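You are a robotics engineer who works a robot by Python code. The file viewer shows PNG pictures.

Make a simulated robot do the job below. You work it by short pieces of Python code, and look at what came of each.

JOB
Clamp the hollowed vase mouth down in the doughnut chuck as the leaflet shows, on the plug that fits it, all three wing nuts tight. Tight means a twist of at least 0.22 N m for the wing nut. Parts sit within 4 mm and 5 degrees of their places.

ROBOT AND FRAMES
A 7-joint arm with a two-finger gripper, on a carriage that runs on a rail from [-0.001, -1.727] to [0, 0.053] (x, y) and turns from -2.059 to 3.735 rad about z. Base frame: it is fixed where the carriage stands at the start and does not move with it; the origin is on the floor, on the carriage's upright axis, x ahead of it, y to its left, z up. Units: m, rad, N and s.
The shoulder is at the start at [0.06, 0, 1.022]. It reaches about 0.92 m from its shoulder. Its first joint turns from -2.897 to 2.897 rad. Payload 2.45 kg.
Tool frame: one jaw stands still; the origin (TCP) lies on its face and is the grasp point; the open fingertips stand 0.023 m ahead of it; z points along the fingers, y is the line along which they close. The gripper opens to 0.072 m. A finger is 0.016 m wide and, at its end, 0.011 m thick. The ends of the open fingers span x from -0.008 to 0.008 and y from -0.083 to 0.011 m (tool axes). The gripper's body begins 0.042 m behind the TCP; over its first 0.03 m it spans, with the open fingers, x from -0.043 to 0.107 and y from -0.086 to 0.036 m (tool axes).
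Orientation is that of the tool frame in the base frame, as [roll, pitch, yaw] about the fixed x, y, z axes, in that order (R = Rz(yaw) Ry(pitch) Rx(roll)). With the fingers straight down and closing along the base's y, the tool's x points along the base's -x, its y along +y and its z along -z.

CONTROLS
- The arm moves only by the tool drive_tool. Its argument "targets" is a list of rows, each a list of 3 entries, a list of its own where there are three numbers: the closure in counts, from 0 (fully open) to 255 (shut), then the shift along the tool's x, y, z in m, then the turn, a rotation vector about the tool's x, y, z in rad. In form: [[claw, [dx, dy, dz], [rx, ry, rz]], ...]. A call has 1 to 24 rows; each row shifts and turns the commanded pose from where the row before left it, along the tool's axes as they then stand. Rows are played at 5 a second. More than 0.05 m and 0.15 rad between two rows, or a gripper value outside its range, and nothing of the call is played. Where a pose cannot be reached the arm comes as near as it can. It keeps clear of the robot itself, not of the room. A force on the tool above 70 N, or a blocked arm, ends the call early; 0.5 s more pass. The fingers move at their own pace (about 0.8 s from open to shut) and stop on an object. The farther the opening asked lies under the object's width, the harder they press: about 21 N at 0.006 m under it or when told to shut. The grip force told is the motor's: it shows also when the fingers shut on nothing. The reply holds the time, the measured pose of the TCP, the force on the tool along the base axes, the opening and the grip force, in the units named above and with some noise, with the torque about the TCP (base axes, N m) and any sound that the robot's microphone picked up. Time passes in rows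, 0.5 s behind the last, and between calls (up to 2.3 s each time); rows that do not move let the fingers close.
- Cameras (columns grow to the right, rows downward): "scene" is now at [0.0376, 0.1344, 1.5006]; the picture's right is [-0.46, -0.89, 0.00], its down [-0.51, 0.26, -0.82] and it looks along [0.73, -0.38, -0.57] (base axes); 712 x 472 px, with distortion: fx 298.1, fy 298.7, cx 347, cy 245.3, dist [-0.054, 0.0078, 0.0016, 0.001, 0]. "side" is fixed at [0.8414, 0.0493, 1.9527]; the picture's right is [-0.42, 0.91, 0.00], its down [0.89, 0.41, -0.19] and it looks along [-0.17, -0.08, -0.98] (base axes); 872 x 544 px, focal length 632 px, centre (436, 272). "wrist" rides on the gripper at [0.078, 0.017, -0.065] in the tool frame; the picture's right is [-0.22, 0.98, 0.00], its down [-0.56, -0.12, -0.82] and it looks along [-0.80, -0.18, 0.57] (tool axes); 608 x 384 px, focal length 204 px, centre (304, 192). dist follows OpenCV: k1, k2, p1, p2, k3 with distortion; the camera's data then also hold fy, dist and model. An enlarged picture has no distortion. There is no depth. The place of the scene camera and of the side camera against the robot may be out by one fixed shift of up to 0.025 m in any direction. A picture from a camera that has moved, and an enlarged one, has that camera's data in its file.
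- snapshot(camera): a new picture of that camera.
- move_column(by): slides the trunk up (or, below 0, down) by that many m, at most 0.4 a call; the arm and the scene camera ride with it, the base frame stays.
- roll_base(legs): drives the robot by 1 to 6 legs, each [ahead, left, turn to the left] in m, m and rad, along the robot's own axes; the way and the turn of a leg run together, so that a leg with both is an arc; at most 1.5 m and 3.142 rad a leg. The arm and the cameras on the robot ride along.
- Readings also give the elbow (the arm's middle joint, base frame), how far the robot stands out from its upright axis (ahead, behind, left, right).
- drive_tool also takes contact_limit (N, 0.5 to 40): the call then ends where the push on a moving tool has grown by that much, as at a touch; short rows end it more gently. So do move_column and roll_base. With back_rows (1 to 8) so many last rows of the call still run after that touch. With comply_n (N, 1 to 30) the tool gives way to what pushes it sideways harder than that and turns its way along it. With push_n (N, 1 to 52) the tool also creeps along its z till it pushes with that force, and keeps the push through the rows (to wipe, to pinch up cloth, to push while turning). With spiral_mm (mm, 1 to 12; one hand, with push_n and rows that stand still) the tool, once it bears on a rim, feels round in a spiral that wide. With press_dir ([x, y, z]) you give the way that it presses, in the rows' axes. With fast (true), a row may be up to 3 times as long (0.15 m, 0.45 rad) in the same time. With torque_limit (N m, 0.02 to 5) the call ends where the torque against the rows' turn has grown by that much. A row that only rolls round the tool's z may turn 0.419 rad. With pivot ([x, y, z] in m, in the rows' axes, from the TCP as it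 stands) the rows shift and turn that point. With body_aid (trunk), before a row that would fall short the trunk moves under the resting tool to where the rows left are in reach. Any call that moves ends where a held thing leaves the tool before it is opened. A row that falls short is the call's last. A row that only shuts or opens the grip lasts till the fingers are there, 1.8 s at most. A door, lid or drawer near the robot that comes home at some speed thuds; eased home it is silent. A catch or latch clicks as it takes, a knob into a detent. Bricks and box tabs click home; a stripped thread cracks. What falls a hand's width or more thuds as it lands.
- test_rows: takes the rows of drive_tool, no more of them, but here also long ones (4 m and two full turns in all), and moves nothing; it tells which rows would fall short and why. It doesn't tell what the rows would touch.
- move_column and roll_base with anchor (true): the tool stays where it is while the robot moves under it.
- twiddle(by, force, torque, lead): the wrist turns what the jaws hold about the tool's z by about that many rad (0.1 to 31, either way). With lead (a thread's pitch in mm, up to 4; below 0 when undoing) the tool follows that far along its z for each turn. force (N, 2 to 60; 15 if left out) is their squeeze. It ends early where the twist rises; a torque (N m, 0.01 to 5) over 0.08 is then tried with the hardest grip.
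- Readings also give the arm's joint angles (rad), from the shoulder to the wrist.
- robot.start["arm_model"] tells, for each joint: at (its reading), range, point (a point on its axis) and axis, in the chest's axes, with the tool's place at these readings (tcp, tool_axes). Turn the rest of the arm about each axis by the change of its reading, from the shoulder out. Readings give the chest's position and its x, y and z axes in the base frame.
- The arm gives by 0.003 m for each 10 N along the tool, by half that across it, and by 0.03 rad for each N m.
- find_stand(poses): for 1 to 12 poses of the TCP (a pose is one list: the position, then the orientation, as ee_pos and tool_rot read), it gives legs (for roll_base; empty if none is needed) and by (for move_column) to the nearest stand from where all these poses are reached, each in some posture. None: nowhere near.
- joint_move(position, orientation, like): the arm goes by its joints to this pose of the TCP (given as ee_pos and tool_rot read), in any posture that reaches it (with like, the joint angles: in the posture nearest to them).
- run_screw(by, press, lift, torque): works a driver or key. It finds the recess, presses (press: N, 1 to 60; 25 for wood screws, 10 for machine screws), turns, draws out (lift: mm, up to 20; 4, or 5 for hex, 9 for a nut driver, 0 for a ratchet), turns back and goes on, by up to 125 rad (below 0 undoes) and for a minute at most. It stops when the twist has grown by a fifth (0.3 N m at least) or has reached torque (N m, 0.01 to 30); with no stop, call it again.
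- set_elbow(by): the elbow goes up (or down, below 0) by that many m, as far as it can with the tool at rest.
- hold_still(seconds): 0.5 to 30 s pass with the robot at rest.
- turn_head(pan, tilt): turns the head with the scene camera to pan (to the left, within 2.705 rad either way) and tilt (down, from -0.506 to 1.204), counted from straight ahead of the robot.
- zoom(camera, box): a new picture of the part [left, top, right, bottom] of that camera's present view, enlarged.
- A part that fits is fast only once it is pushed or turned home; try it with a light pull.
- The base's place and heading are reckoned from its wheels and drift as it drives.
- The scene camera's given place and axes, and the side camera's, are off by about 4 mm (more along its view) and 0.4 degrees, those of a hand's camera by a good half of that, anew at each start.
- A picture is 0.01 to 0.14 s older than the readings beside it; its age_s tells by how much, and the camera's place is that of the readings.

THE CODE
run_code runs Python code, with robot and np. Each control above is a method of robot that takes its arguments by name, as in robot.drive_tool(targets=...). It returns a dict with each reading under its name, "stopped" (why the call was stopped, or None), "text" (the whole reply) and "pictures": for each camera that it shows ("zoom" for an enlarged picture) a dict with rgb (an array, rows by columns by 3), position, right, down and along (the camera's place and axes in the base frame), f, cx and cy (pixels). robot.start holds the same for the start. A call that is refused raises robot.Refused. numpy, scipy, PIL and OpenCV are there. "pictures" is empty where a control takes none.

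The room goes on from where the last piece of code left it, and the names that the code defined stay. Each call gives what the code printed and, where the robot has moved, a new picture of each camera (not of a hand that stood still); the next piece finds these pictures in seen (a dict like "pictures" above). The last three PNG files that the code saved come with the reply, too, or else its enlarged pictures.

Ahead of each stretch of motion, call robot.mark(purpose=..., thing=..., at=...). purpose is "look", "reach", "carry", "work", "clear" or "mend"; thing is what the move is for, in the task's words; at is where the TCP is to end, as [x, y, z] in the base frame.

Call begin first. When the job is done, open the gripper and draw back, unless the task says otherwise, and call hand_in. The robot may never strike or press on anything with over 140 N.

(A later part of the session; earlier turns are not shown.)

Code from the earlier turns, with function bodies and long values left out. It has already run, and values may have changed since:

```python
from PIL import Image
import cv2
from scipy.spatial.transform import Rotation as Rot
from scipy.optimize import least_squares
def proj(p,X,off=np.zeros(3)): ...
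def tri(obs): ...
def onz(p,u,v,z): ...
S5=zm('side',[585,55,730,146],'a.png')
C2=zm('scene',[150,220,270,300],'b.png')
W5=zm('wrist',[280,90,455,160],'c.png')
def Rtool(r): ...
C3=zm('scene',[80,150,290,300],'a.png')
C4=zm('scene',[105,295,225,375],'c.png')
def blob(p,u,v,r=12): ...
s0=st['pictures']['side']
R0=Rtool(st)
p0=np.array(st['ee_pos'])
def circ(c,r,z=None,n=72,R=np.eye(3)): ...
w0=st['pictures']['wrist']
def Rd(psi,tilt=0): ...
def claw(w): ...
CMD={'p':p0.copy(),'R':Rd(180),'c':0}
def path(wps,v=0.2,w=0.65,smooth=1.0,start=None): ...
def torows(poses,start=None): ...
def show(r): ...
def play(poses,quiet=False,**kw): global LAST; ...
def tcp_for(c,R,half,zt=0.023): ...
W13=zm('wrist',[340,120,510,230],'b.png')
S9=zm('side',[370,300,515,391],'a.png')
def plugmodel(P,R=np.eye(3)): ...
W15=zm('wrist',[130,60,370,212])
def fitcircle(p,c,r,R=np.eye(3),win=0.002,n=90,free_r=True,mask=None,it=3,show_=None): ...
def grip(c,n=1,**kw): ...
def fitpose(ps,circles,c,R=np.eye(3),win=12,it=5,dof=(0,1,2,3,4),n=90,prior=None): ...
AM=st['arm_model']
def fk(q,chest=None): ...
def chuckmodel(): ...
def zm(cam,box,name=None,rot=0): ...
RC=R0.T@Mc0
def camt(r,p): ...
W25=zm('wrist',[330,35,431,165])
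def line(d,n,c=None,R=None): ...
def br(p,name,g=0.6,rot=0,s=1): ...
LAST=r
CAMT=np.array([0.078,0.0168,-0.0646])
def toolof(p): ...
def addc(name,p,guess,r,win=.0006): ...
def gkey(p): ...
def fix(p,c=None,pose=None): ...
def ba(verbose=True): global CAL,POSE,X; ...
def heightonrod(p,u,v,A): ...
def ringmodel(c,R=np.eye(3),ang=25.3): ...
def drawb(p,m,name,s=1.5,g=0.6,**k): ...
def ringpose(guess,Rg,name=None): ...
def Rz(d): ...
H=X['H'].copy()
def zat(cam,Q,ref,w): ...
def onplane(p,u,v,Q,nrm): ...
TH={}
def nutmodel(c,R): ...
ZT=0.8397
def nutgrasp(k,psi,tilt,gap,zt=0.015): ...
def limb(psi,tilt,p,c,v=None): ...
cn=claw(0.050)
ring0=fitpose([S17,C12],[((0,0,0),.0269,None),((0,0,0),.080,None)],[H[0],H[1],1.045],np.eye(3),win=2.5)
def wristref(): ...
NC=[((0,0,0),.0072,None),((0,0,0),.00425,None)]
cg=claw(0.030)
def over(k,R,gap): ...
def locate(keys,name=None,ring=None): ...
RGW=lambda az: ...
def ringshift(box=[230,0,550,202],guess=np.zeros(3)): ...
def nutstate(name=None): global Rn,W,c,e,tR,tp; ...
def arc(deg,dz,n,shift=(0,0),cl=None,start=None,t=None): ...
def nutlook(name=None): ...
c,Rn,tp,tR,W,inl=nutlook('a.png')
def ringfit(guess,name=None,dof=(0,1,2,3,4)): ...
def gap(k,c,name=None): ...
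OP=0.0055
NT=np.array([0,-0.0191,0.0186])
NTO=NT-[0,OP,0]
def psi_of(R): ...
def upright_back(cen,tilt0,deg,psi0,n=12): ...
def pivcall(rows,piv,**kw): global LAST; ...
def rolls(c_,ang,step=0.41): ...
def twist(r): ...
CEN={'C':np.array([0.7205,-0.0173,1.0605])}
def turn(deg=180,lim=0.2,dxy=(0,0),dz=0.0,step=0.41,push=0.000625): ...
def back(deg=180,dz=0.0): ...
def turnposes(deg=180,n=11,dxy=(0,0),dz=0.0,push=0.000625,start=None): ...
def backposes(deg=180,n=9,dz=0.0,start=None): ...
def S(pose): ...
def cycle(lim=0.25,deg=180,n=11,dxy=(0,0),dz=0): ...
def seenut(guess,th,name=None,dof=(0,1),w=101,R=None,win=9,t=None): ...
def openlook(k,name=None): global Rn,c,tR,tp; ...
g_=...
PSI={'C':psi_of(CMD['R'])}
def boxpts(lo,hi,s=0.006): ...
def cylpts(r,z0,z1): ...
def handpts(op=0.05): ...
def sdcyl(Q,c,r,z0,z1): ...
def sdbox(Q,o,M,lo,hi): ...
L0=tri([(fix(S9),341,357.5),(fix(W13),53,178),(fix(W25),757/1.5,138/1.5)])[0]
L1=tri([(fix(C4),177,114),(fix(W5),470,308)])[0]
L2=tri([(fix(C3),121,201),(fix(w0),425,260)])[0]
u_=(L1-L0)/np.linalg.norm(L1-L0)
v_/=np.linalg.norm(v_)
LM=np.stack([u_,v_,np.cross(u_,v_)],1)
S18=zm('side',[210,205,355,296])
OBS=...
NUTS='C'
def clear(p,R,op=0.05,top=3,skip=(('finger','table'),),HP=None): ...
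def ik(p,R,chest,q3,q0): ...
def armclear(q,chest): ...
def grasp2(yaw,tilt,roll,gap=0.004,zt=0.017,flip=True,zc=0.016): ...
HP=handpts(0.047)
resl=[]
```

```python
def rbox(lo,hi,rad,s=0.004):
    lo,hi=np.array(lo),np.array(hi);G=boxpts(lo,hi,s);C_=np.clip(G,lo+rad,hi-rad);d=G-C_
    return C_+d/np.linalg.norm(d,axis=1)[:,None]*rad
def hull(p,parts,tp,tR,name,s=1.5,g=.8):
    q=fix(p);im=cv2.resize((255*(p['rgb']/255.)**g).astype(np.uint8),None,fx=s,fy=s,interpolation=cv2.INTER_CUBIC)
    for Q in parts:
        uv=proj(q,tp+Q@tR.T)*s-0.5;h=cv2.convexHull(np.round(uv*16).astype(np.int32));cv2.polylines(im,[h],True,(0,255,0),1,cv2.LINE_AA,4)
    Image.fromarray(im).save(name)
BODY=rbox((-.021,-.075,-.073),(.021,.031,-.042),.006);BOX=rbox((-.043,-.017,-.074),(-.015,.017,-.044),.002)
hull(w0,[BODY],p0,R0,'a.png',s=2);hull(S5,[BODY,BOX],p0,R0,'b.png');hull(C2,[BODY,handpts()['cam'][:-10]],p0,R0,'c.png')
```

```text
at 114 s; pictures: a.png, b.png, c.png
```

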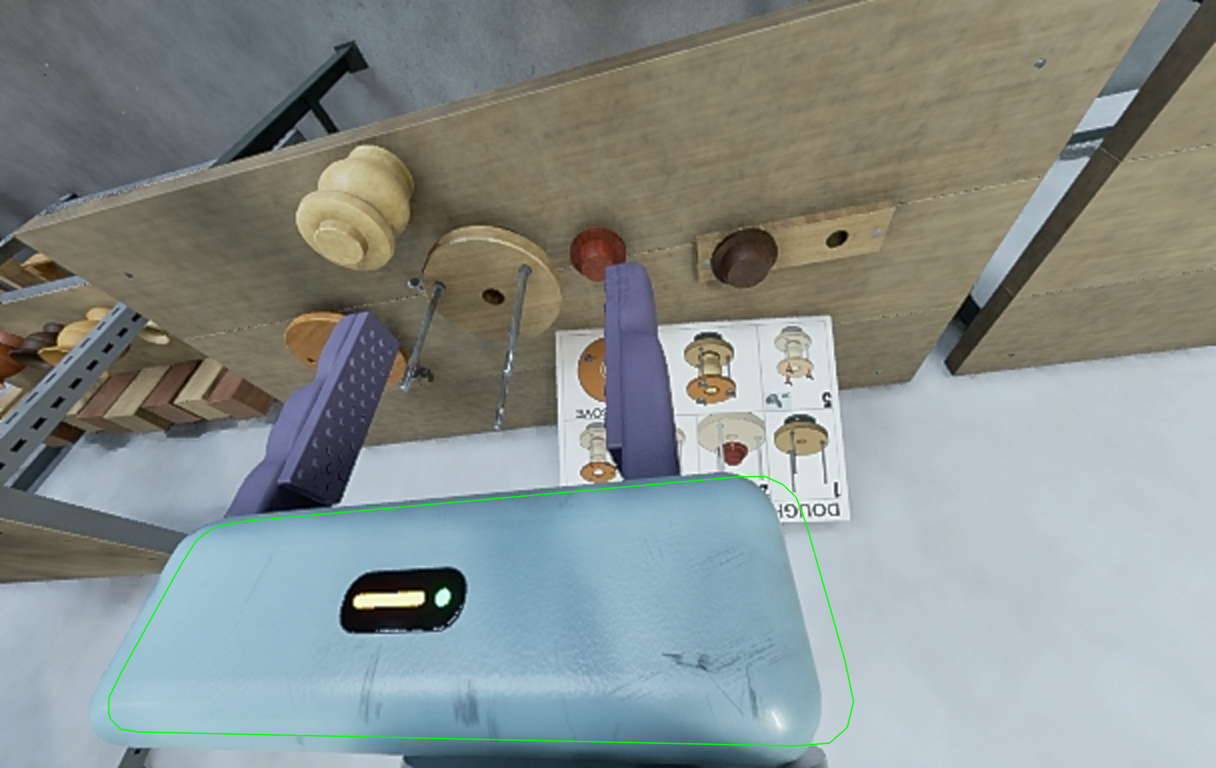

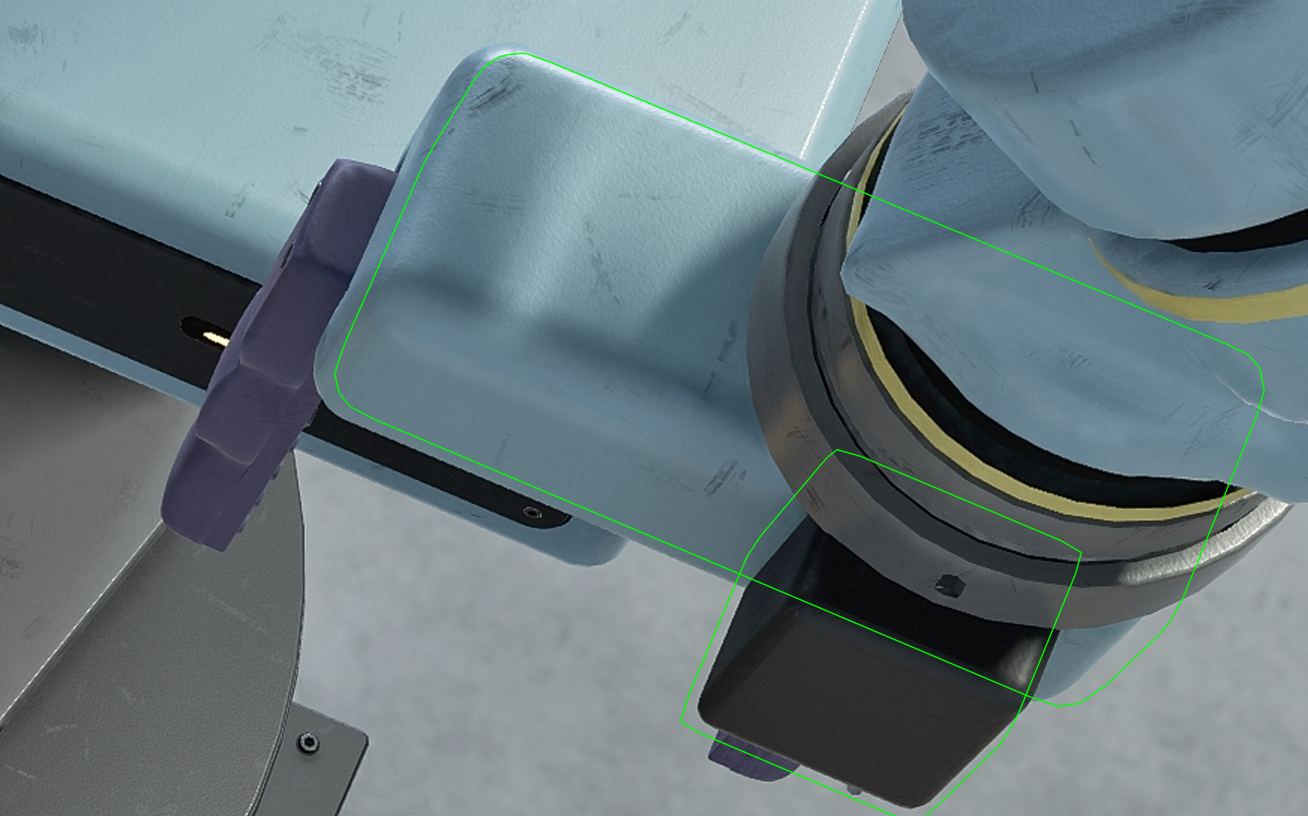

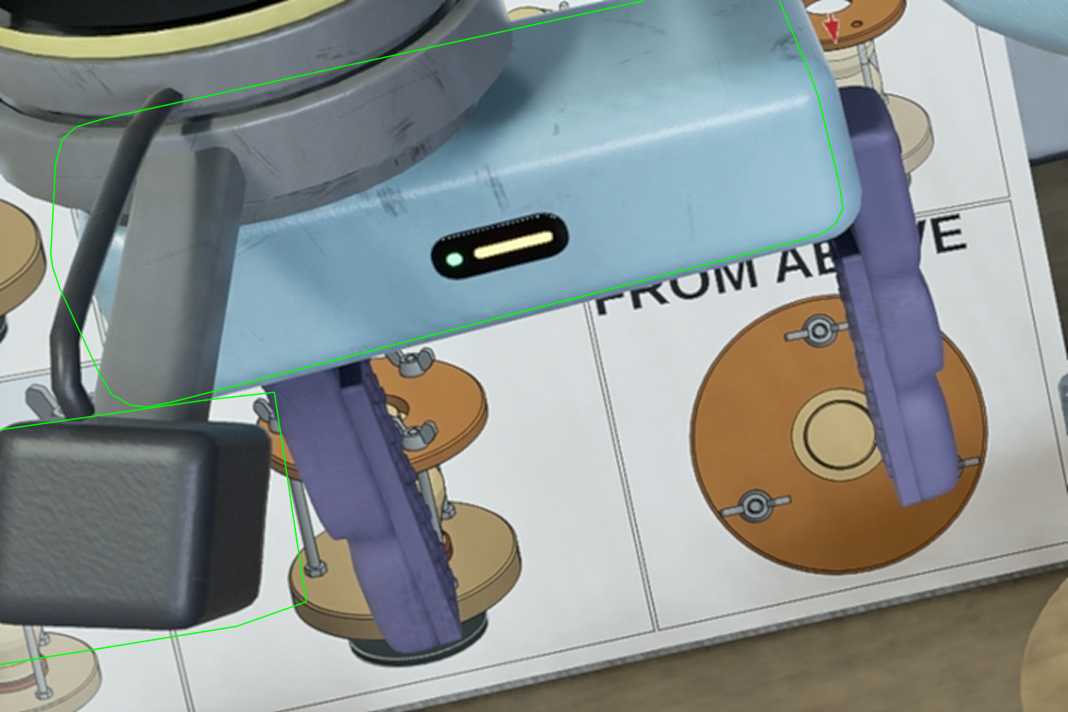

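```python
_hp=handpts
def handpts(op=0.05):
    d=_hp(op);d['body']=rbox((-.022,-.078,-.074),(.022,.027,-.0415),.004,.005);return d
print('foot r',np.linalg.norm((onz(fix(W15),500/1.5,467/1.5,ZT)-H)[:2]))
OBS['foot']=lambda Q:sdcyl(Q,H,.052,.83,.852)
HP=handpts(0.047);resl=[]
for yaw in (-8,-4,0):
  for tilt in (48,52,55,58):
    for roll in (0,3,6,10):
        p_,R_=grasp2(yaw,tilt,roll);w=p_-R_[:,2]*.1816
        reach=np.linalg.norm(w-[.06,.05,1.1038]);reach2=np.linalg.norm(w-[.06,.05,1.0226])
        cl_=clear(p_,R_,HP=HP,top=4);resl.append((cl_[0][0],yaw,tilt,roll,float(round(reach,3)),float(round(reach2,3)),cl_))
for t in sorted([t for t in resl if t[5]<0.728],key=lambda t:-t[0])[:20]: print(t)
```

```text
foot r 0.05152386872057332
(9.1, -8, 52, 10, 0.726, 0.715, [(9.1, 'body', 'leaflet'), (10.0, 'body', 'plate'), (10.0, 'finger', 'plate'), (12.6, 'finger', 'foot')])
(8.1, -4, 55, 10, 0.72, 0.709, [(8.1, 'body', 'plate'), (9.0, 'box', 'table'), (9.9, 'finger', 'plate'), (10.3, 'body', 'leaflet')])
(7.2, 0, 58, 6, 0.72, 0.708, [(7.2, 'body', 'plate'), (7.8, 'box', 'table'), (7.9, 'finger', 'plate'), (8.8, 'body', 'leaflet')])
(7.1, -4, 55, 6, 0.726, 0.715, [(7.1, 'body', 'leaflet'), (7.8, 'finger', 'plate'), (9.2, 'body', 'plate'), (11.7, 'box', 'table')])
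(7.0, -8, 55, 10, 0.731, 0.72, [(7.0, 'body', 'leaflet'), (9.0, 'box', 'table'), (12.1, 'finger', 'plate'), (12.7, 'body', 'plate')])
(6.2, -8, 48, 10, 0.718, 0.709, [(6.2, 'body', 'plate'), (6.6, 'cam', 'vase'), (7.2, 'finger', 'plate'), (11.9, 'body', 'leaflet')])
(6.2, 0, 58, 3, 0.724, 0.713, [(6.2, 'finger', 'plate'), (6.6, 'body', 'leaflet'), (8.2, 'body', 'plate'), (9.8, 'box', 'table')])
(5.8, -8, 48, 6, 0.725, 0.717, [(5.8, 'finger', 'plate'), (7.3, 'body', 'plate'), (8.0, 'cam', 'vase'), (8.4, 'body', 'leaflet')])
(5.7, -8, 52, 6, 0.732, 0.722, [(5.7, 'body', 'leaflet'), (8.6, 'finger', 'plate'), (10.9, 'body', 'plate'), (12.8, 'finger', 'foot')])
(5.7, -4, 52, 6, 0.722, 0.711, [(5.7, 'finger', 'plate'), (6.6, 'body', 'plate'), (9.0, 'body', 'leaflet'), (11.7, 'finger', 'foot')])
(5.5, -4, 52, 10, 0.715, 0.704, [(5.5, 'body', 'plate'), (7.8, 'finger', 'plate'), (10.5, 'cam', 'vase'), (11.6, 'finger', 'foot')])
(5.1, -4, 58, 6, 0.731, 0.719, [(5.1, 'body', 'leaflet'), (7.8, 'box', 'table'), (9.9, 'finger', 'plate'), (11.7, 'body', 'plate')])
(5.1, -4, 58, 10, 0.726, 0.713, [(5.1, 'box', 'table'), (8.2, 'body', 'leaflet'), (10.7, 'body', 'plate'), (11.7, 'finger', 'foot')])
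(5.1, 0, 58, 10, 0.714, 0.701, [(5.1, 'box', 'table'), (6.1, 'body', 'plate'), (9.6, 'finger', 'plate'), (10.8, 'finger', 'foot')])
(5.0, -4, 52, 3, 0.727, 0.717, [(5.0, 'finger', 'plate'), (6.5, 'body', 'leaflet'), (7.5, 'body', 'plate'), (12.3, 'finger', 'foot')])
(4.8, -8, 58, 10, 0.737, 0.725, [(4.8, 'body', 'leaflet'), (5.1, 'box', 'table'), (12.7, 'finger', 'foot'), (14.3, 'finger', 'plate')])
(4.8, -4, 55, 3, 0.731, 0.721, [(4.8, 'body', 'leaflet'), (6.9, 'finger', 'plate'), (10.1, 'body', 'plate'), (12.5, 'finger', 'foot')])
(4.7, -8, 48, 3, 0.731, 0.723, [(4.7, 'finger', 'plate'), (5.8, 'body', 'leaflet'), (8.2, 'body', 'plate'), (9.8, 'cam', 'vase')])
(4.7, 0, 55, 6, 0.715, 0.704, [(4.7, 'body', 'plate'), (5.9, 'finger', 'plate'), (10.6, 'body', 'leaflet'), (11.1, 'finger', 'foot')])
(4.5, 0, 58, 0, 0.729, 0.718, [(4.5, 'body', 'leaflet'), (5.3, 'finger', 'plate'), (9.3, 'body', 'plate'), (11.9, 'box', 'table')])
at 114 s; pictures: none, as the robot has not moved
```

```python
def release(up=0.032):
    p,R=CMD['p'].copy(),CMD['R'];q=p+R@[0,OP,0]
    return [(p,R,cn),(q+[0,0,0.002],R,cn),(q+[0,0,up*.35],R,cn),(q+[0,0,up*.75],R,cn),(q+[0,0,up],R,cn)]
ps=release()
robot.mark(purpose='clear',thing='first wing nut',at=[round(float(a),4) for a in ps[-1][0]])
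r=play(ps);b0=np.array(r['robot x, y, heading']);ch0=np.array(r['chest position'])
psi3=TH['n3']+90;g3,R3=nutgrasp('n3',psi3,33,0.005)
robot.mark(purpose='reach',thing='second wing nut',at=[round(float(a),4) for a in g3])
r=robot.roll_base(legs=[[0,-0.28,0]]);LAST=r
b1=np.array(r['robot x, y, heading']);print(b0,b1,ch0,r['chest position'],r['chest axes'])
CMD['p']=CMD['p']+np.r_[(b1-b0)[:2],0];show(r)
```

```text
t 115.3 stop None pos [0.7446, -0.0158, 1.1074] err mm [ 0.   1.6 -1.4] rot err [-0.002  0.    -0.005] F [-0.1, -0.7, 0.6] T [-0.01, -0.04, 0.03] open 0.0495 0.0 q [-0.115, 1.007, -0.435, 0.73, -0.176, 1.758, 0.869]
   > joints allow a turn about the tool's z of: [2.967, -4.189]
[-0.0057  0.0009 -0.    ] [-0.0008 -0.2819  0.002 ] [ 0.0006 -0.0004  1.1026] [0.0003, -0.2846, 1.103] [[1.0, -0.0054, -0.0002], [0.0054, 1.0, 0.0001], [0.0002, -0.0001, 1.0]]
t 117.6 stop None pos [0.7432, -0.3037, 1.1063] err mm [-6.3 -3.5 -2.5] rot err [ 0.     0.002 -0.011] F [0.0, -0.7, -0.2] T [-0.01, -0.01, -0.01] open 0.0495 0.1 q [-0.115, 1.007, -0.435, 0.73, -0.176, 1.756, 0.869]
at 118 s; pictures: scene, wrist, side
```

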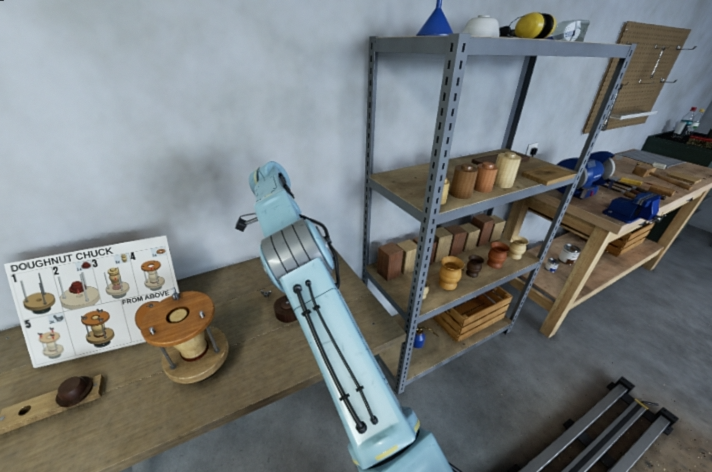

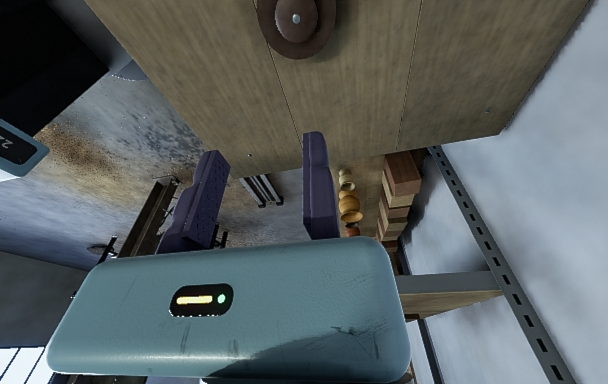

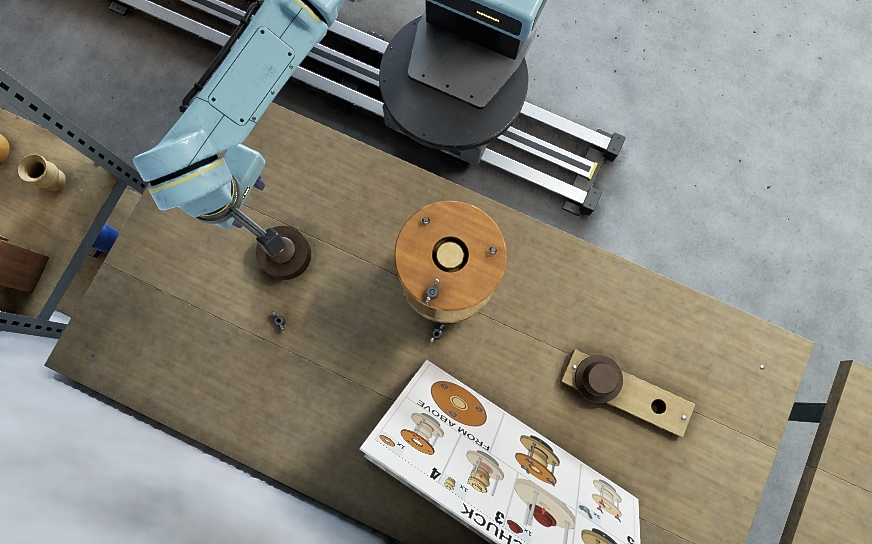

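```python
ref=wristref();Wh=zat('wrist',X['hs'],ref,101)
gs=onz(fix(ref),296,19,X['hs'][2]);ch_,rr,inl=fitcircle(Wh,gs,.0041,win=.002);print('hs',ch_-X['hs'],rr,inl)
Wt=zat('wrist',X['t2'],ref,101);uv=proj(fix(Wt),onz(fix(ref),249.5,155.5,X['t2'][2]))[0];bb=blob(Wt,*uv,r=25);print('t2',onz(fix(Wt),bb[0],bb[1],X['t2'][2])-X['t2'],bb)
tp,tR=toolof(ref);print(tp,Rot.from_matrix(tR@CMD['R'].T).as_rotvec())
```

```text
hs [-0.0006 -0.0002  0.    ] 0.00413 1.0
t2 [-0.0029  0.0001  0.    ] (np.float64(296.3114754098361), np.float64(192.77868852459017), 122)
[ 0.7455 -0.3035  1.1071] [ 0.0018  0.0041 -0.0111]
at 118 s; pictures: 231_zoom.png, 232_zoom.png
```

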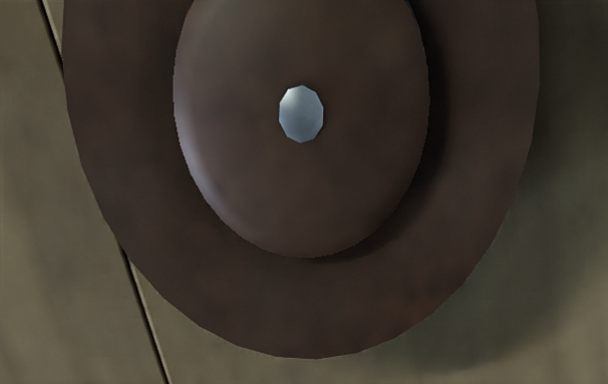

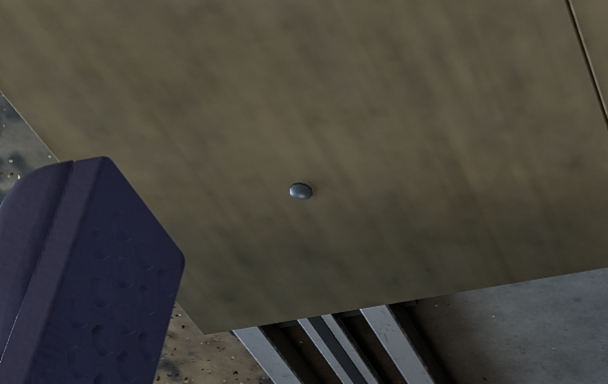

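```python
CMD['p']=np.array([0.7447,-0.3043,1.1085]);CMD['R']=Rz(-0.3)@CMD['R']
def checkpath(ps,q3s=(-.5,0),step=2,op=0.05,chest=None,verbose=True):
    HP=handpts(op);ch=np.array(LAST['chest position']) if chest is None else np.array(chest);qs={q3:np.array(LAST['joint angles']) for q3 in q3s};worst=1e9
    for p_,R_,_ in ps[(len(ps)-1)%step::step]:
        o=[]
        for q3 in q3s:
            q,e=ik(p_,R_,ch,q3,qs[q3]);qs[q3]=q;o.append(armclear(q,ch)[0])
        h=clear(p_,R_,HP=HP,top=1)[0];worst=min([worst,h[0]]+[a[0] for a in o])
        if verbose: print(p_,h,o,'q4',round(q[3],2),'e',round(e,3))
    return worst
ps=path([(g3+[-0.015,-0.02,0.10],Rd(psi3-5,31),cn),(g3+[0,0,0.04],R3,cn,0.12),(g3+[0,0,0.028],R3,cn,0.04)],v=0.15,w=0.62)
w_=checkpath(ps);tt=robot.test_rows(targets=torows(ps))['text'];print(len(ps),w_,tt)
if w_>12 and tt.startswith('every'):
    r=play(ps);print(armclear(r['joint angles'],r['chest position']))
    c,_,tp,tR,W,inl=seenut(X['n3'],TH['n3'],'a.png',dof=(0,1,2))
```

```text
[ 0.751  -0.3005  1.0993] (165.6, 'cam', 'ring') [(246.3, 'fore0.10', 'ring'), (246.0, 'wrist', 'ring')] q4 0.73 e 0.0
[ 0.772  -0.2877  1.0685] (123.7, 'cam', 'ring') [(205.6, 'wrist', 'ring'), (203.4, 'wrist', 'ring')] q4 0.72 e 0.0
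[ 0.7939 -0.2743  1.0363] (91.5, 'cam', 'ring') [(161.4, 'wrist', 'ring'), (159.0, 'wrist', 'ring')] q4 0.72 e 0.0
[ 0.8159 -0.2609  1.0041] (83.4, 'cam', 'ring') [(118.9, 'wrist', 'ring'), (116.3, 'wrist', 'ring')] q4 0.72 e 0.0
[ 0.8369 -0.2474  0.9708] (71.0, 'finger', 'stand') [(81.4, 'wrist', 'ring'), (78.8, 'wrist', 'ring')] q4 0.7 e 0.0
[ 0.85   -0.2331  0.9295] (47.4, 'finger', 'stand') [(46.5, 'fore0.08', 'ring'), (54.2, 'wrist', 'ring')] q4 0.64 e 0.0
[ 0.8553 -0.2261  0.9009] (40.0, 'finger', 'stand') [(28.3, 'fore0.10', 'ring'), (40.2, 'fore0.06', 'ring')] q4 0.58 e 0.0
[ 0.8553 -0.226   0.8963] (37.7, 'finger', 'stand') [(26.3, 'fore0.10', 'ring'), (38.9, 'fore0.06', 'ring')] q4 0.57 e 0.0
16 26.3 every row is in reach
t 121.0 stop None pos [0.8559, -0.2268, 0.8954] err mm [ 0.6 -0.8 -0.9] rot err [ 0.001  0.001 -0.013] F [-0.5, 0.2, 0.4] T [0.0, -0.01, 0.0] open 0.0495 0.0 q [-0.255, 1.419, -0.398, 0.555, -0.272, 0.902, 0.625]
   > joints allow a turn about the tool's z of: [2.618, -3.84]
[(26.8, 'fore0.08', 'ring'), (27.1, 'fore0.10', 'ring')]
nut [ 0.8491 -0.2492  0.8517] axis [0. 0. 1.] 0.93 199 in tool [ 0.0168 -0.0246  0.0409]
at 121 s; pictures: scene, wrist, side, a.png
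```

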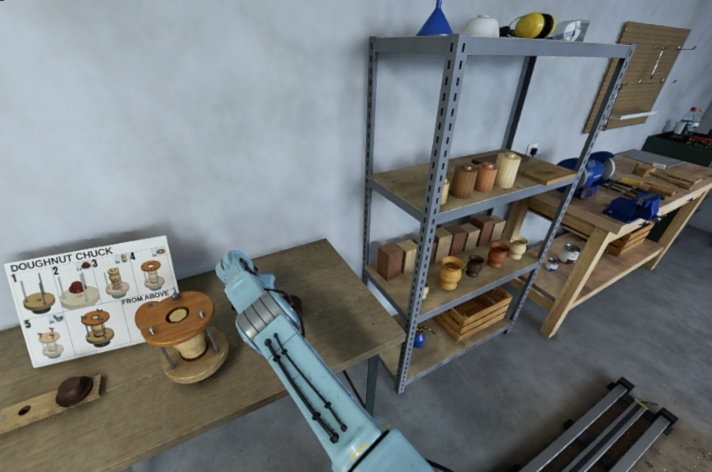

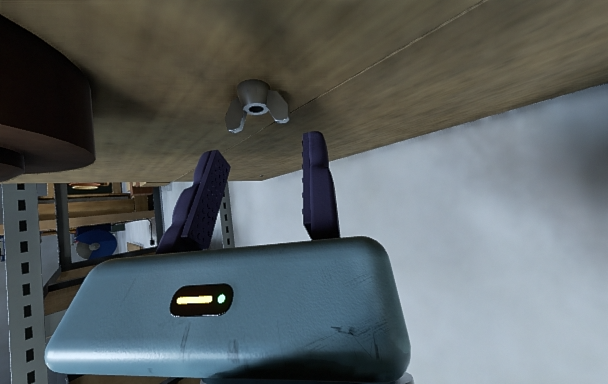

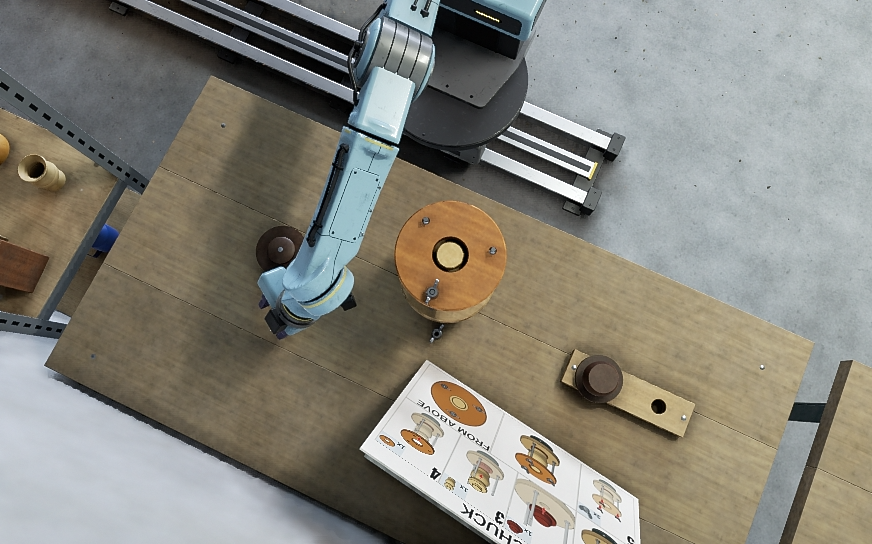

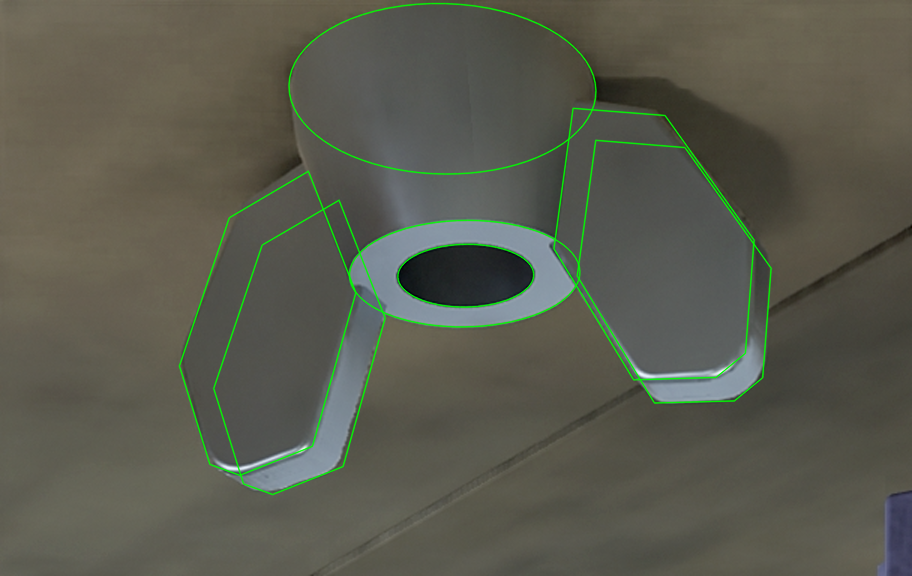

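```python
ct=tR.T@(c-tp)
g=CMD['p']+R3@(ct-[0.0022,-0.0200,0.0186]);go=g+R3@[0,0.0045,0]
ps=path([(go+[0,0,0.004],R3,cn),(go,R3,cn,0.03)],v=0.06,smooth=0.5)
r=play(ps+[(g,R3,claw(0.046)),(g,R3,cg)])
c,Rn,tp,tR,W,inl=seenut(c,TH['n3'],'a.png',dof=(0,1,2,3,4))
nut_t=tR.T@(c-tp);nut_R=tR.T@Rn
hv=over('A',R3,0.010);print(hv)
ps=path([(g+[-0.002,0,0.015],R3,cg,0.06),(np.array([0.80,-0.235,1.03]),R3,cg),(np.array([hv[0],-0.215,1.115]),R3,cg)],v=0.18)
w_=checkpath(ps,op=.038,verbose=False);tt=robot.test_rows(targets=torows(ps))['text'];print(len(ps),w_,tt)
if 0.034<r['opening']<0.040 and Rn[2,2]>0.998 and w_>12 and tt.startswith('every'):
    robot.mark(purpose='carry',thing='second wing nut',at=[round(float(a),4) for a in over('A',R3,-0.0077)])
    r=play(ps)
    def roll(dy):
        global LAST
        ta,Ra=toolof(wristref());ra=LAST
        r=robot.roll_base(legs=[[0,float(dy),0]]);LAST=r
        tb,Rb=toolof(wristref());print('moved',tb-ta,np.array(r['ee_pos'])-ra['ee_pos'],Rot.from_matrix(Rb@Ra.T).as_rotvec(),r['chest position'])
        CMD['p']=CMD['p']+((tb-ta)+(np.array(r['ee_pos'])-ra['ee_pos']))/2*[1,1,0]
        CMD['R']=Rz(np.degrees(Rot.from_matrix(Rb@CMD['R'].T).as_rotvec()[2]+0.003))@CMD['R'];show(r);return r
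    if not r['stopped']:
        r=roll(hv[1]-CMD['p'][1]-0.004)
        c,Rn,tp,tR,W,inl=seenut(None,0,'b.png',dof=(0,1,2,3,4),R=Rtool(r)@nut_R,w=130,t=nut_t)
```

```text
t 123.1 stop None pos [0.8513, -0.2309, 0.8676] err mm [-1.5 -1.  -2. ] rot err [ 0.001  0.001 -0.013] F [-1.0, 0.0, -0.2] T [0.03, 0.04, -0.01] open 0.0377 16.8 q [-0.253, 1.447, -0.396, 0.581, -0.262, 0.841, 0.658]
   > joints allow a turn about the tool's z of: [2.618, -3.84]
nut [ 0.8503 -0.2512  0.8518] axis [-0.0006  0.0003  1.    ] 0.95 200 in tool [ 0.0014 -0.0192  0.0188]
[ 0.6307 -0.0491  1.0959]
14 22.7 every row is in reach
t 126.2 stop None pos [0.6319, -0.2131, 1.1117] err mm [ 1.2  1.9 -3.3] rot err [ 0.001  0.001 -0.013] F [-0.4, 0.7, -0.1] T [0.03, 0.0, -0.03] open 0.0377 16.8 q [-0.667, 0.569, -0.592, 1.749, -0.337, 0.567, 0.794]
   > joints allow a turn about the tool's z of: [3.665, -4.363]
moved [0.0006 0.1659 0.0005] [0.0007 0.1631 0.0006] [-0.0012 -0.0011 -0.0006] [0.0004, -0.1197, 1.1027]
t 127.5 stop None pos [0.6326, -0.05, 1.1123] err mm [ 1.3  0.5 -2.7] rot err [-0.001 -0.001 -0.001] F [0.5, 1.8, -0.5] T [-0.04, -0.01, -0.03] open 0.0377 16.8 q [-0.667, 0.571, -0.592, 1.747, -0.337, 0.567, 0.794]
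nut [ 0.6313 -0.0681  1.097 ] axis [0.0016 0.0026 1.    ] 0.92 209 in tool [ 0.0014 -0.0191  0.0187]
at 128 s; pictures: scene, wrist, side, a.png, b.png
```

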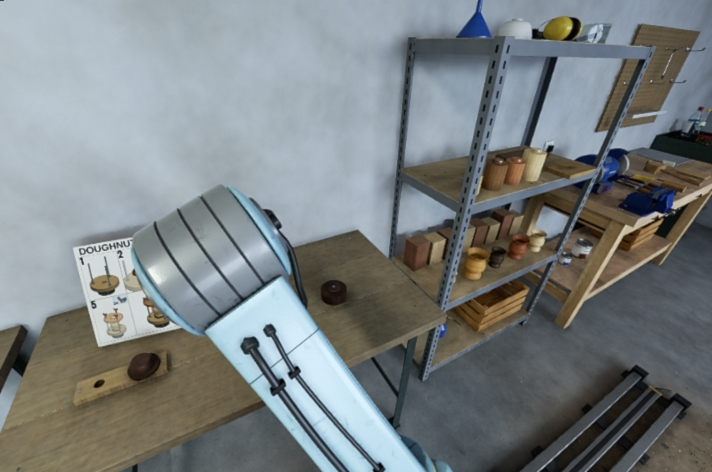

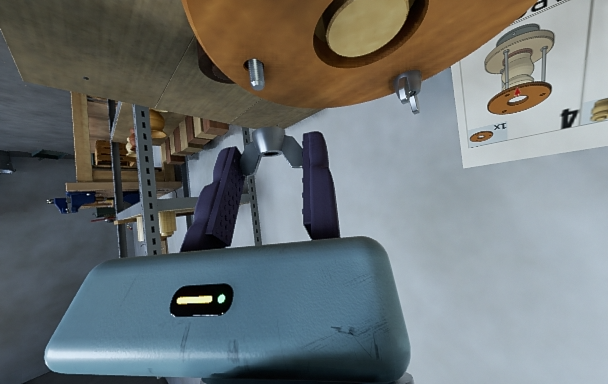

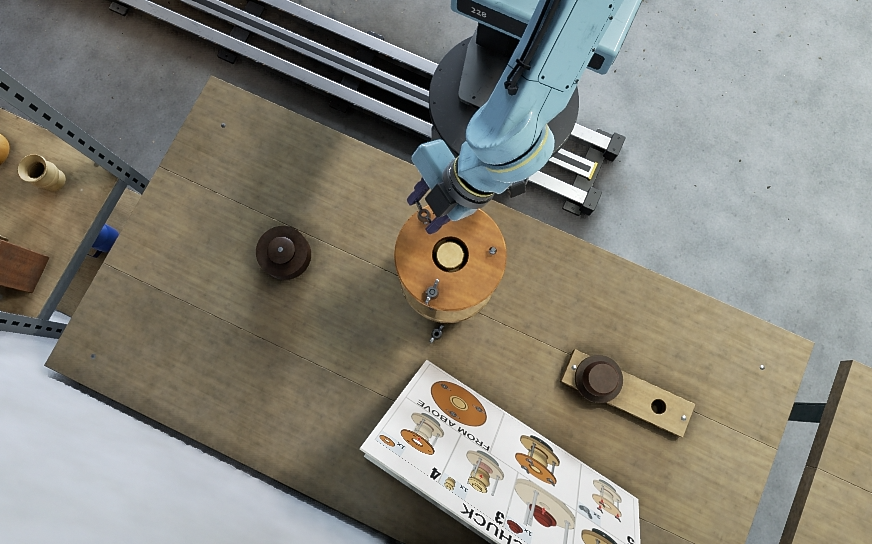

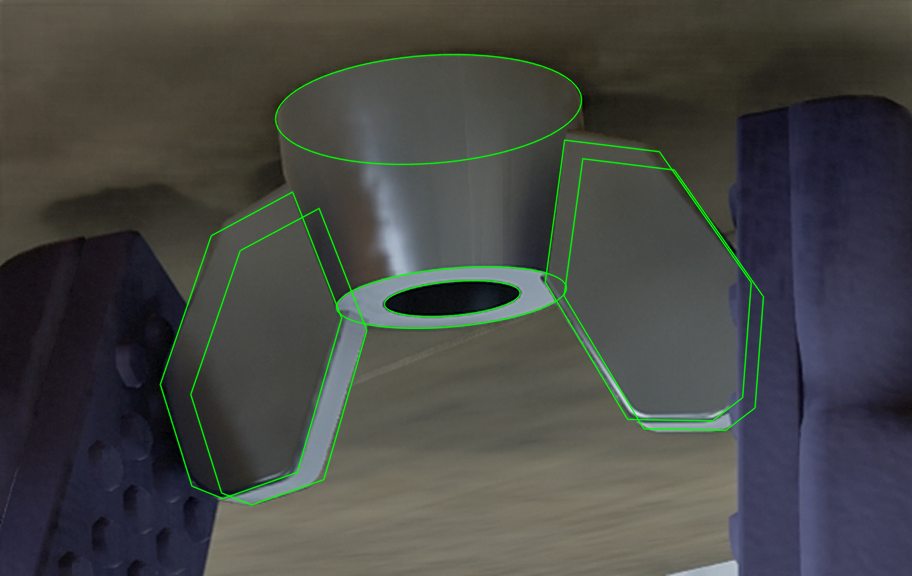

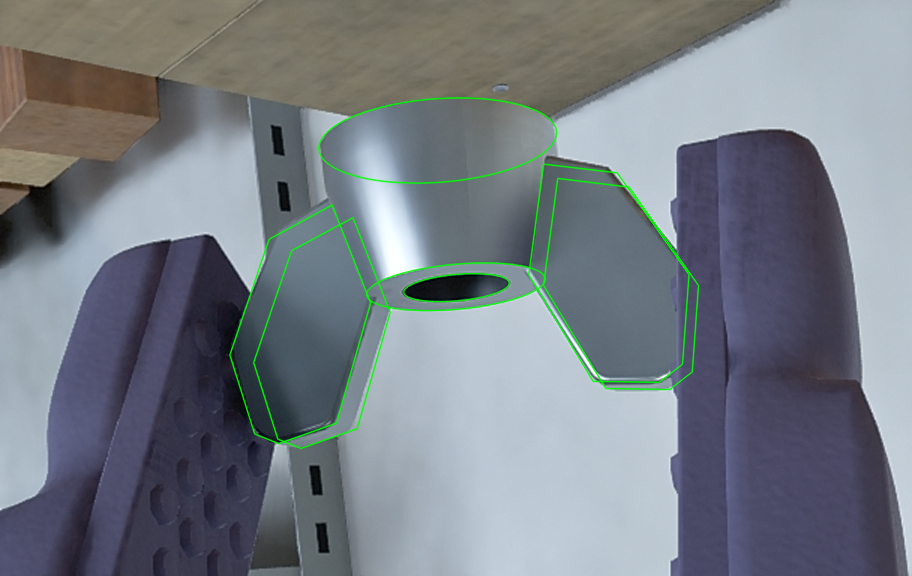

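```python
def ringfit2(guess=None,dof=(0,1,2)):
    Wl=zm('wrist',[0,0,304,192]);Wr=zm('wrist',[304,0,608,192]);best=None
    g0=ring0[0] if guess is None else guess
    M=[((0,0,0),.0269,None),((0,0,0),.080,None)]
    for dx,dy in sorted([(i*.002,j*.002) for i in range(-2,3) for j in range(-2,3)],key=lambda d:np.hypot(*d)):
        o=fitpose([Wl,Wr],M,g0+[dx,dy,0],win=6,dof=(0,1,2),n=180,it=3)
        o=fitpose([Wl,Wr],M,o[0],win=3,dof=dof,n=180,it=3)
        if best is None or o[2]*o[3]>best[2]*best[3]: best=o
    return best
def rodtip(k,guess):
    W=zat('wrist',guess,wristref(),101);v=W['position']-guess;az=np.degrees(np.arctan2(v[1],v[0]));best=None
    for d in ((0,0),(.001,0),(-.001,0),(0,.001),(0,-.001)):
        o=fitpose(W,[((0,0,0),.003,None),((0,0,-.002),.004,(az+90,12)),((0,0,-.002),.004,(az-90,12))],guess+[*d,0],win=6,dof=(0,1),it=4)
        if best is None or o[2]*o[3]>best[2]*best[3]: best=o
    return best
def offset(k,name=None,tipvis=True):
    global c,Rn,tp,tR
    c,Rn,tp,tR,W,inl=seenut(None,0,None,dof=(0,1,2,3,4),R=Rtool(LAST)@nut_R,w=130,t=nut_t)
    o=ringfit2();rs=o[0]-ring0[0];nb=c-0.012*Rn[:,2];e=nb-(X[k]+rs);print(' ring shift',rs*1000,o[2:],'by ring',e*1000)
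    if tipvis:
        t=rodtip(k,X[k]+rs);print(' by tip',(nb-t[0])*1000,t[2:])
    Sn=zat('side',c-rs,s0,100);o=fitpose(Sn,NC,c-rs,Rn,win=5,dof=(0,1));es=o[0]-0.012*Rn[:,2]-X[k];print(' by side',es*1000,o[2:])
    if name:
        drawb(W,nutmodel(c,Rn)+[circ(X[k]+rs,.003),circ(X[k]+rs-[0,0,.008],.004)],name,g=0.7);drawb(Sn,nutmodel(o[0],Rn),'s'+name,s=1,g=.8)
    return e,es
e,es=offset('A')
if np.linalg.norm((e-es)[:2])<0.0015:
    d=-(e+es)/2;a=CMD['p']+[d[0],d[1],0];h=e[2]-0.0035
    r=play(path([(a-[0,0,h*0.6],R3,cg),(a-[0,0,h],R3,cg,0.03)],v=0.05,smooth=0.5))
    e,es=offset('A','a.png')
```

```text
nut [ 0.6313 -0.0681  1.097 ] axis [0.0019 0.0029 1.    ] 0.91 208 in tool [ 0.0015 -0.0191  0.0187]
 ring shift [-0.1939  1.3112  1.083 ] (0.94, 226) by ring [ 3.3323  0.7226 26.5485]
 by tip [ 3.0551  1.0102 26.5485] (0.98, 101)
 by side [ 3.5353 -0.6878 26.5485] (0.93, 180)
t 129.0 stop None pos [0.6298, -0.0516, 1.091] err mm [ 1.9 -1.1 -1. ] rot err [ 0.003 -0.001  0.002] F [1.0, 0.7, -0.1] T [0.01, 0.03, -0.02] open 0.0377 16.5 q [-0.668, 0.593, -0.59, 1.791, -0.319, 0.49, 0.827]
   > joints allow a turn about the tool's z of: [3.665, -4.363]
nut [ 0.628  -0.0726  1.0734] axis [0.0034 0.0016 1.    ] 0.89 205 in tool [ 0.0014 -0.0191  0.0188]
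 ring shift [ 0.3333 -1.05   -0.6077] (0.9, 295) by ring [-0.4557 -1.4847  4.5972]
 by tip [-1.2385 -0.6924  4.5972] (0.76, 97)
 by side [-0.611  -1.4029  4.5972] (0.87, 174)
at 129 s; pictures: scene, wrist, side, a.png, sa.png
```

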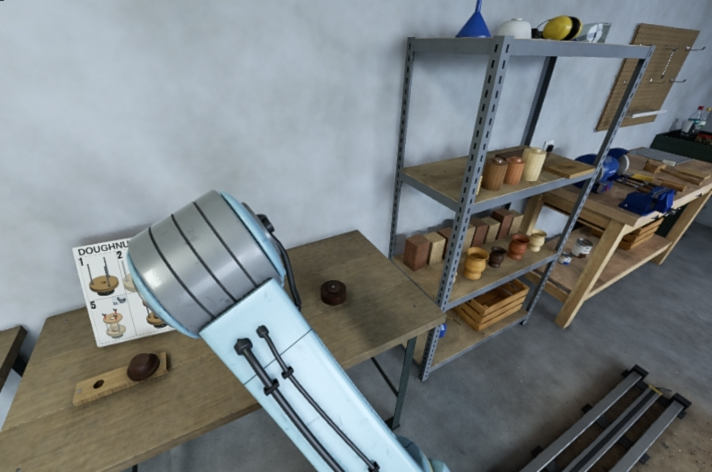

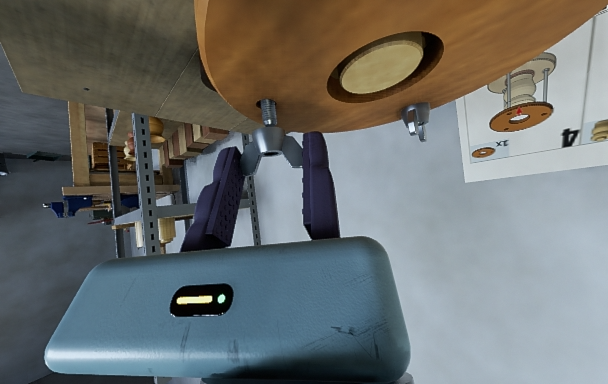

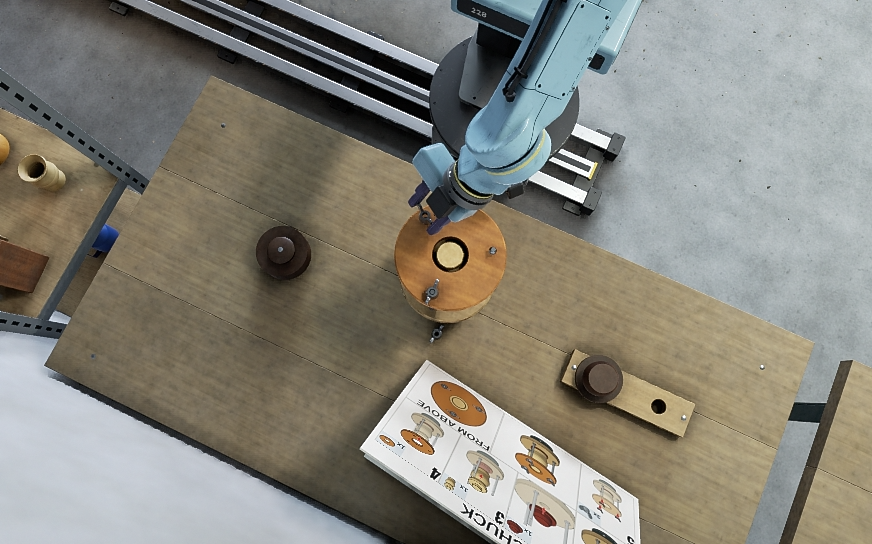

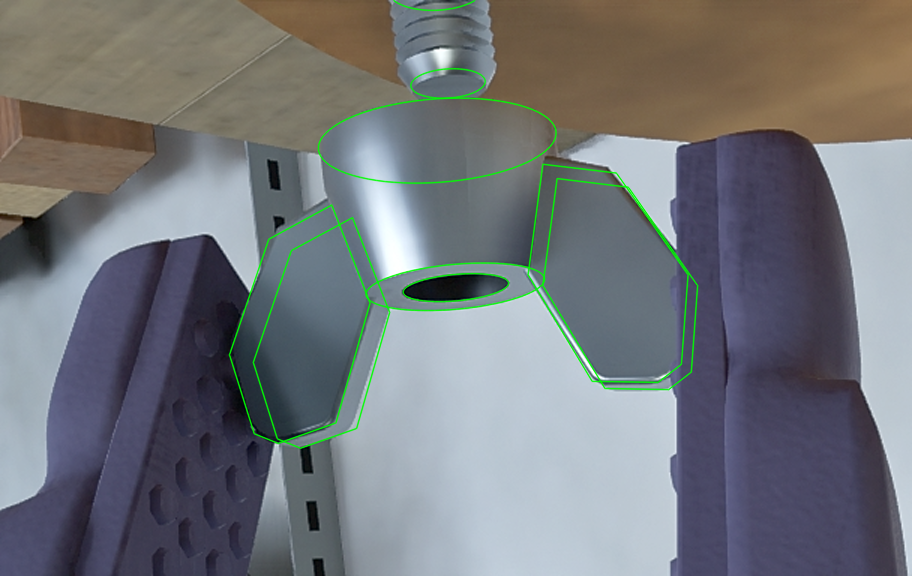

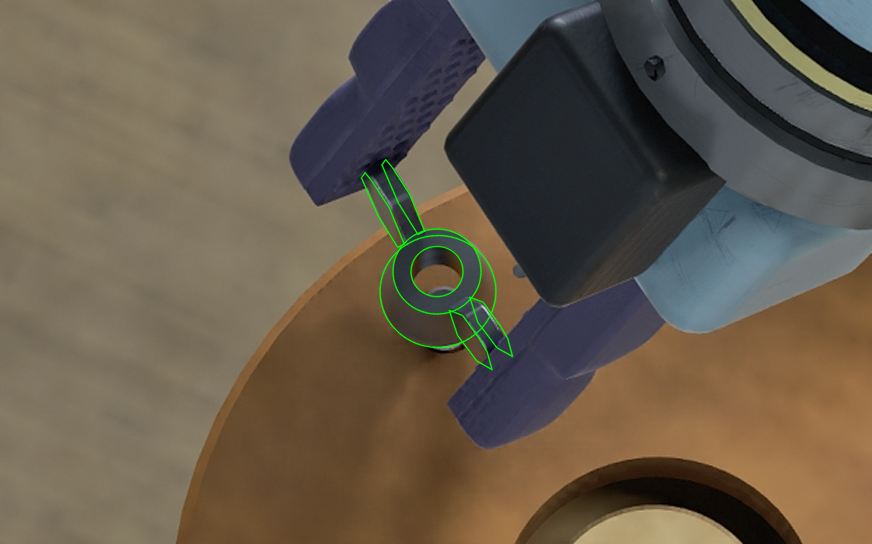

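```python
a=CMD['p']+[0.0005,0.0012,0]
ps=[(a+[0,0,-z],R3,cg) for z in (0.001,0.003,0.005,0.007,0.009,0.0108,0.0122,0.0131,0.0131)]
r=play(ps,contact_limit=7)
e,es=offset('A','a.png',tipvis=False)
```

```text
t 130.9 stop None pos [0.6299, -0.0501, 1.0793] err mm [ 1.5 -0.8  0.4] rot err [ 0.001 -0.002  0.003] F [-0.1, -0.9, 4.1] T [-0.07, -0.02, 0.02] open 0.0377 17.2 q [-0.672, 0.614, -0.592, 1.799, -0.311, 0.461, 0.846]
   > joints allow a turn about the tool's z of: [3.665, -4.363]
nut [ 0.628  -0.0696  1.0627] axis [0.001  0.0016 1.    ] 0.93 205 in tool [ 0.0015 -0.0191  0.0192]
 ring shift [-0.1652  0.5651  0.4343] (0.95, 288) by ring [ 0.0947 -0.0581 -7.1424]
 by side [ 0.2943  0.0161 -7.1424] (0.92, 180)
at 131 s; pictures: scene, wrist, side, a.png, sa.png
```

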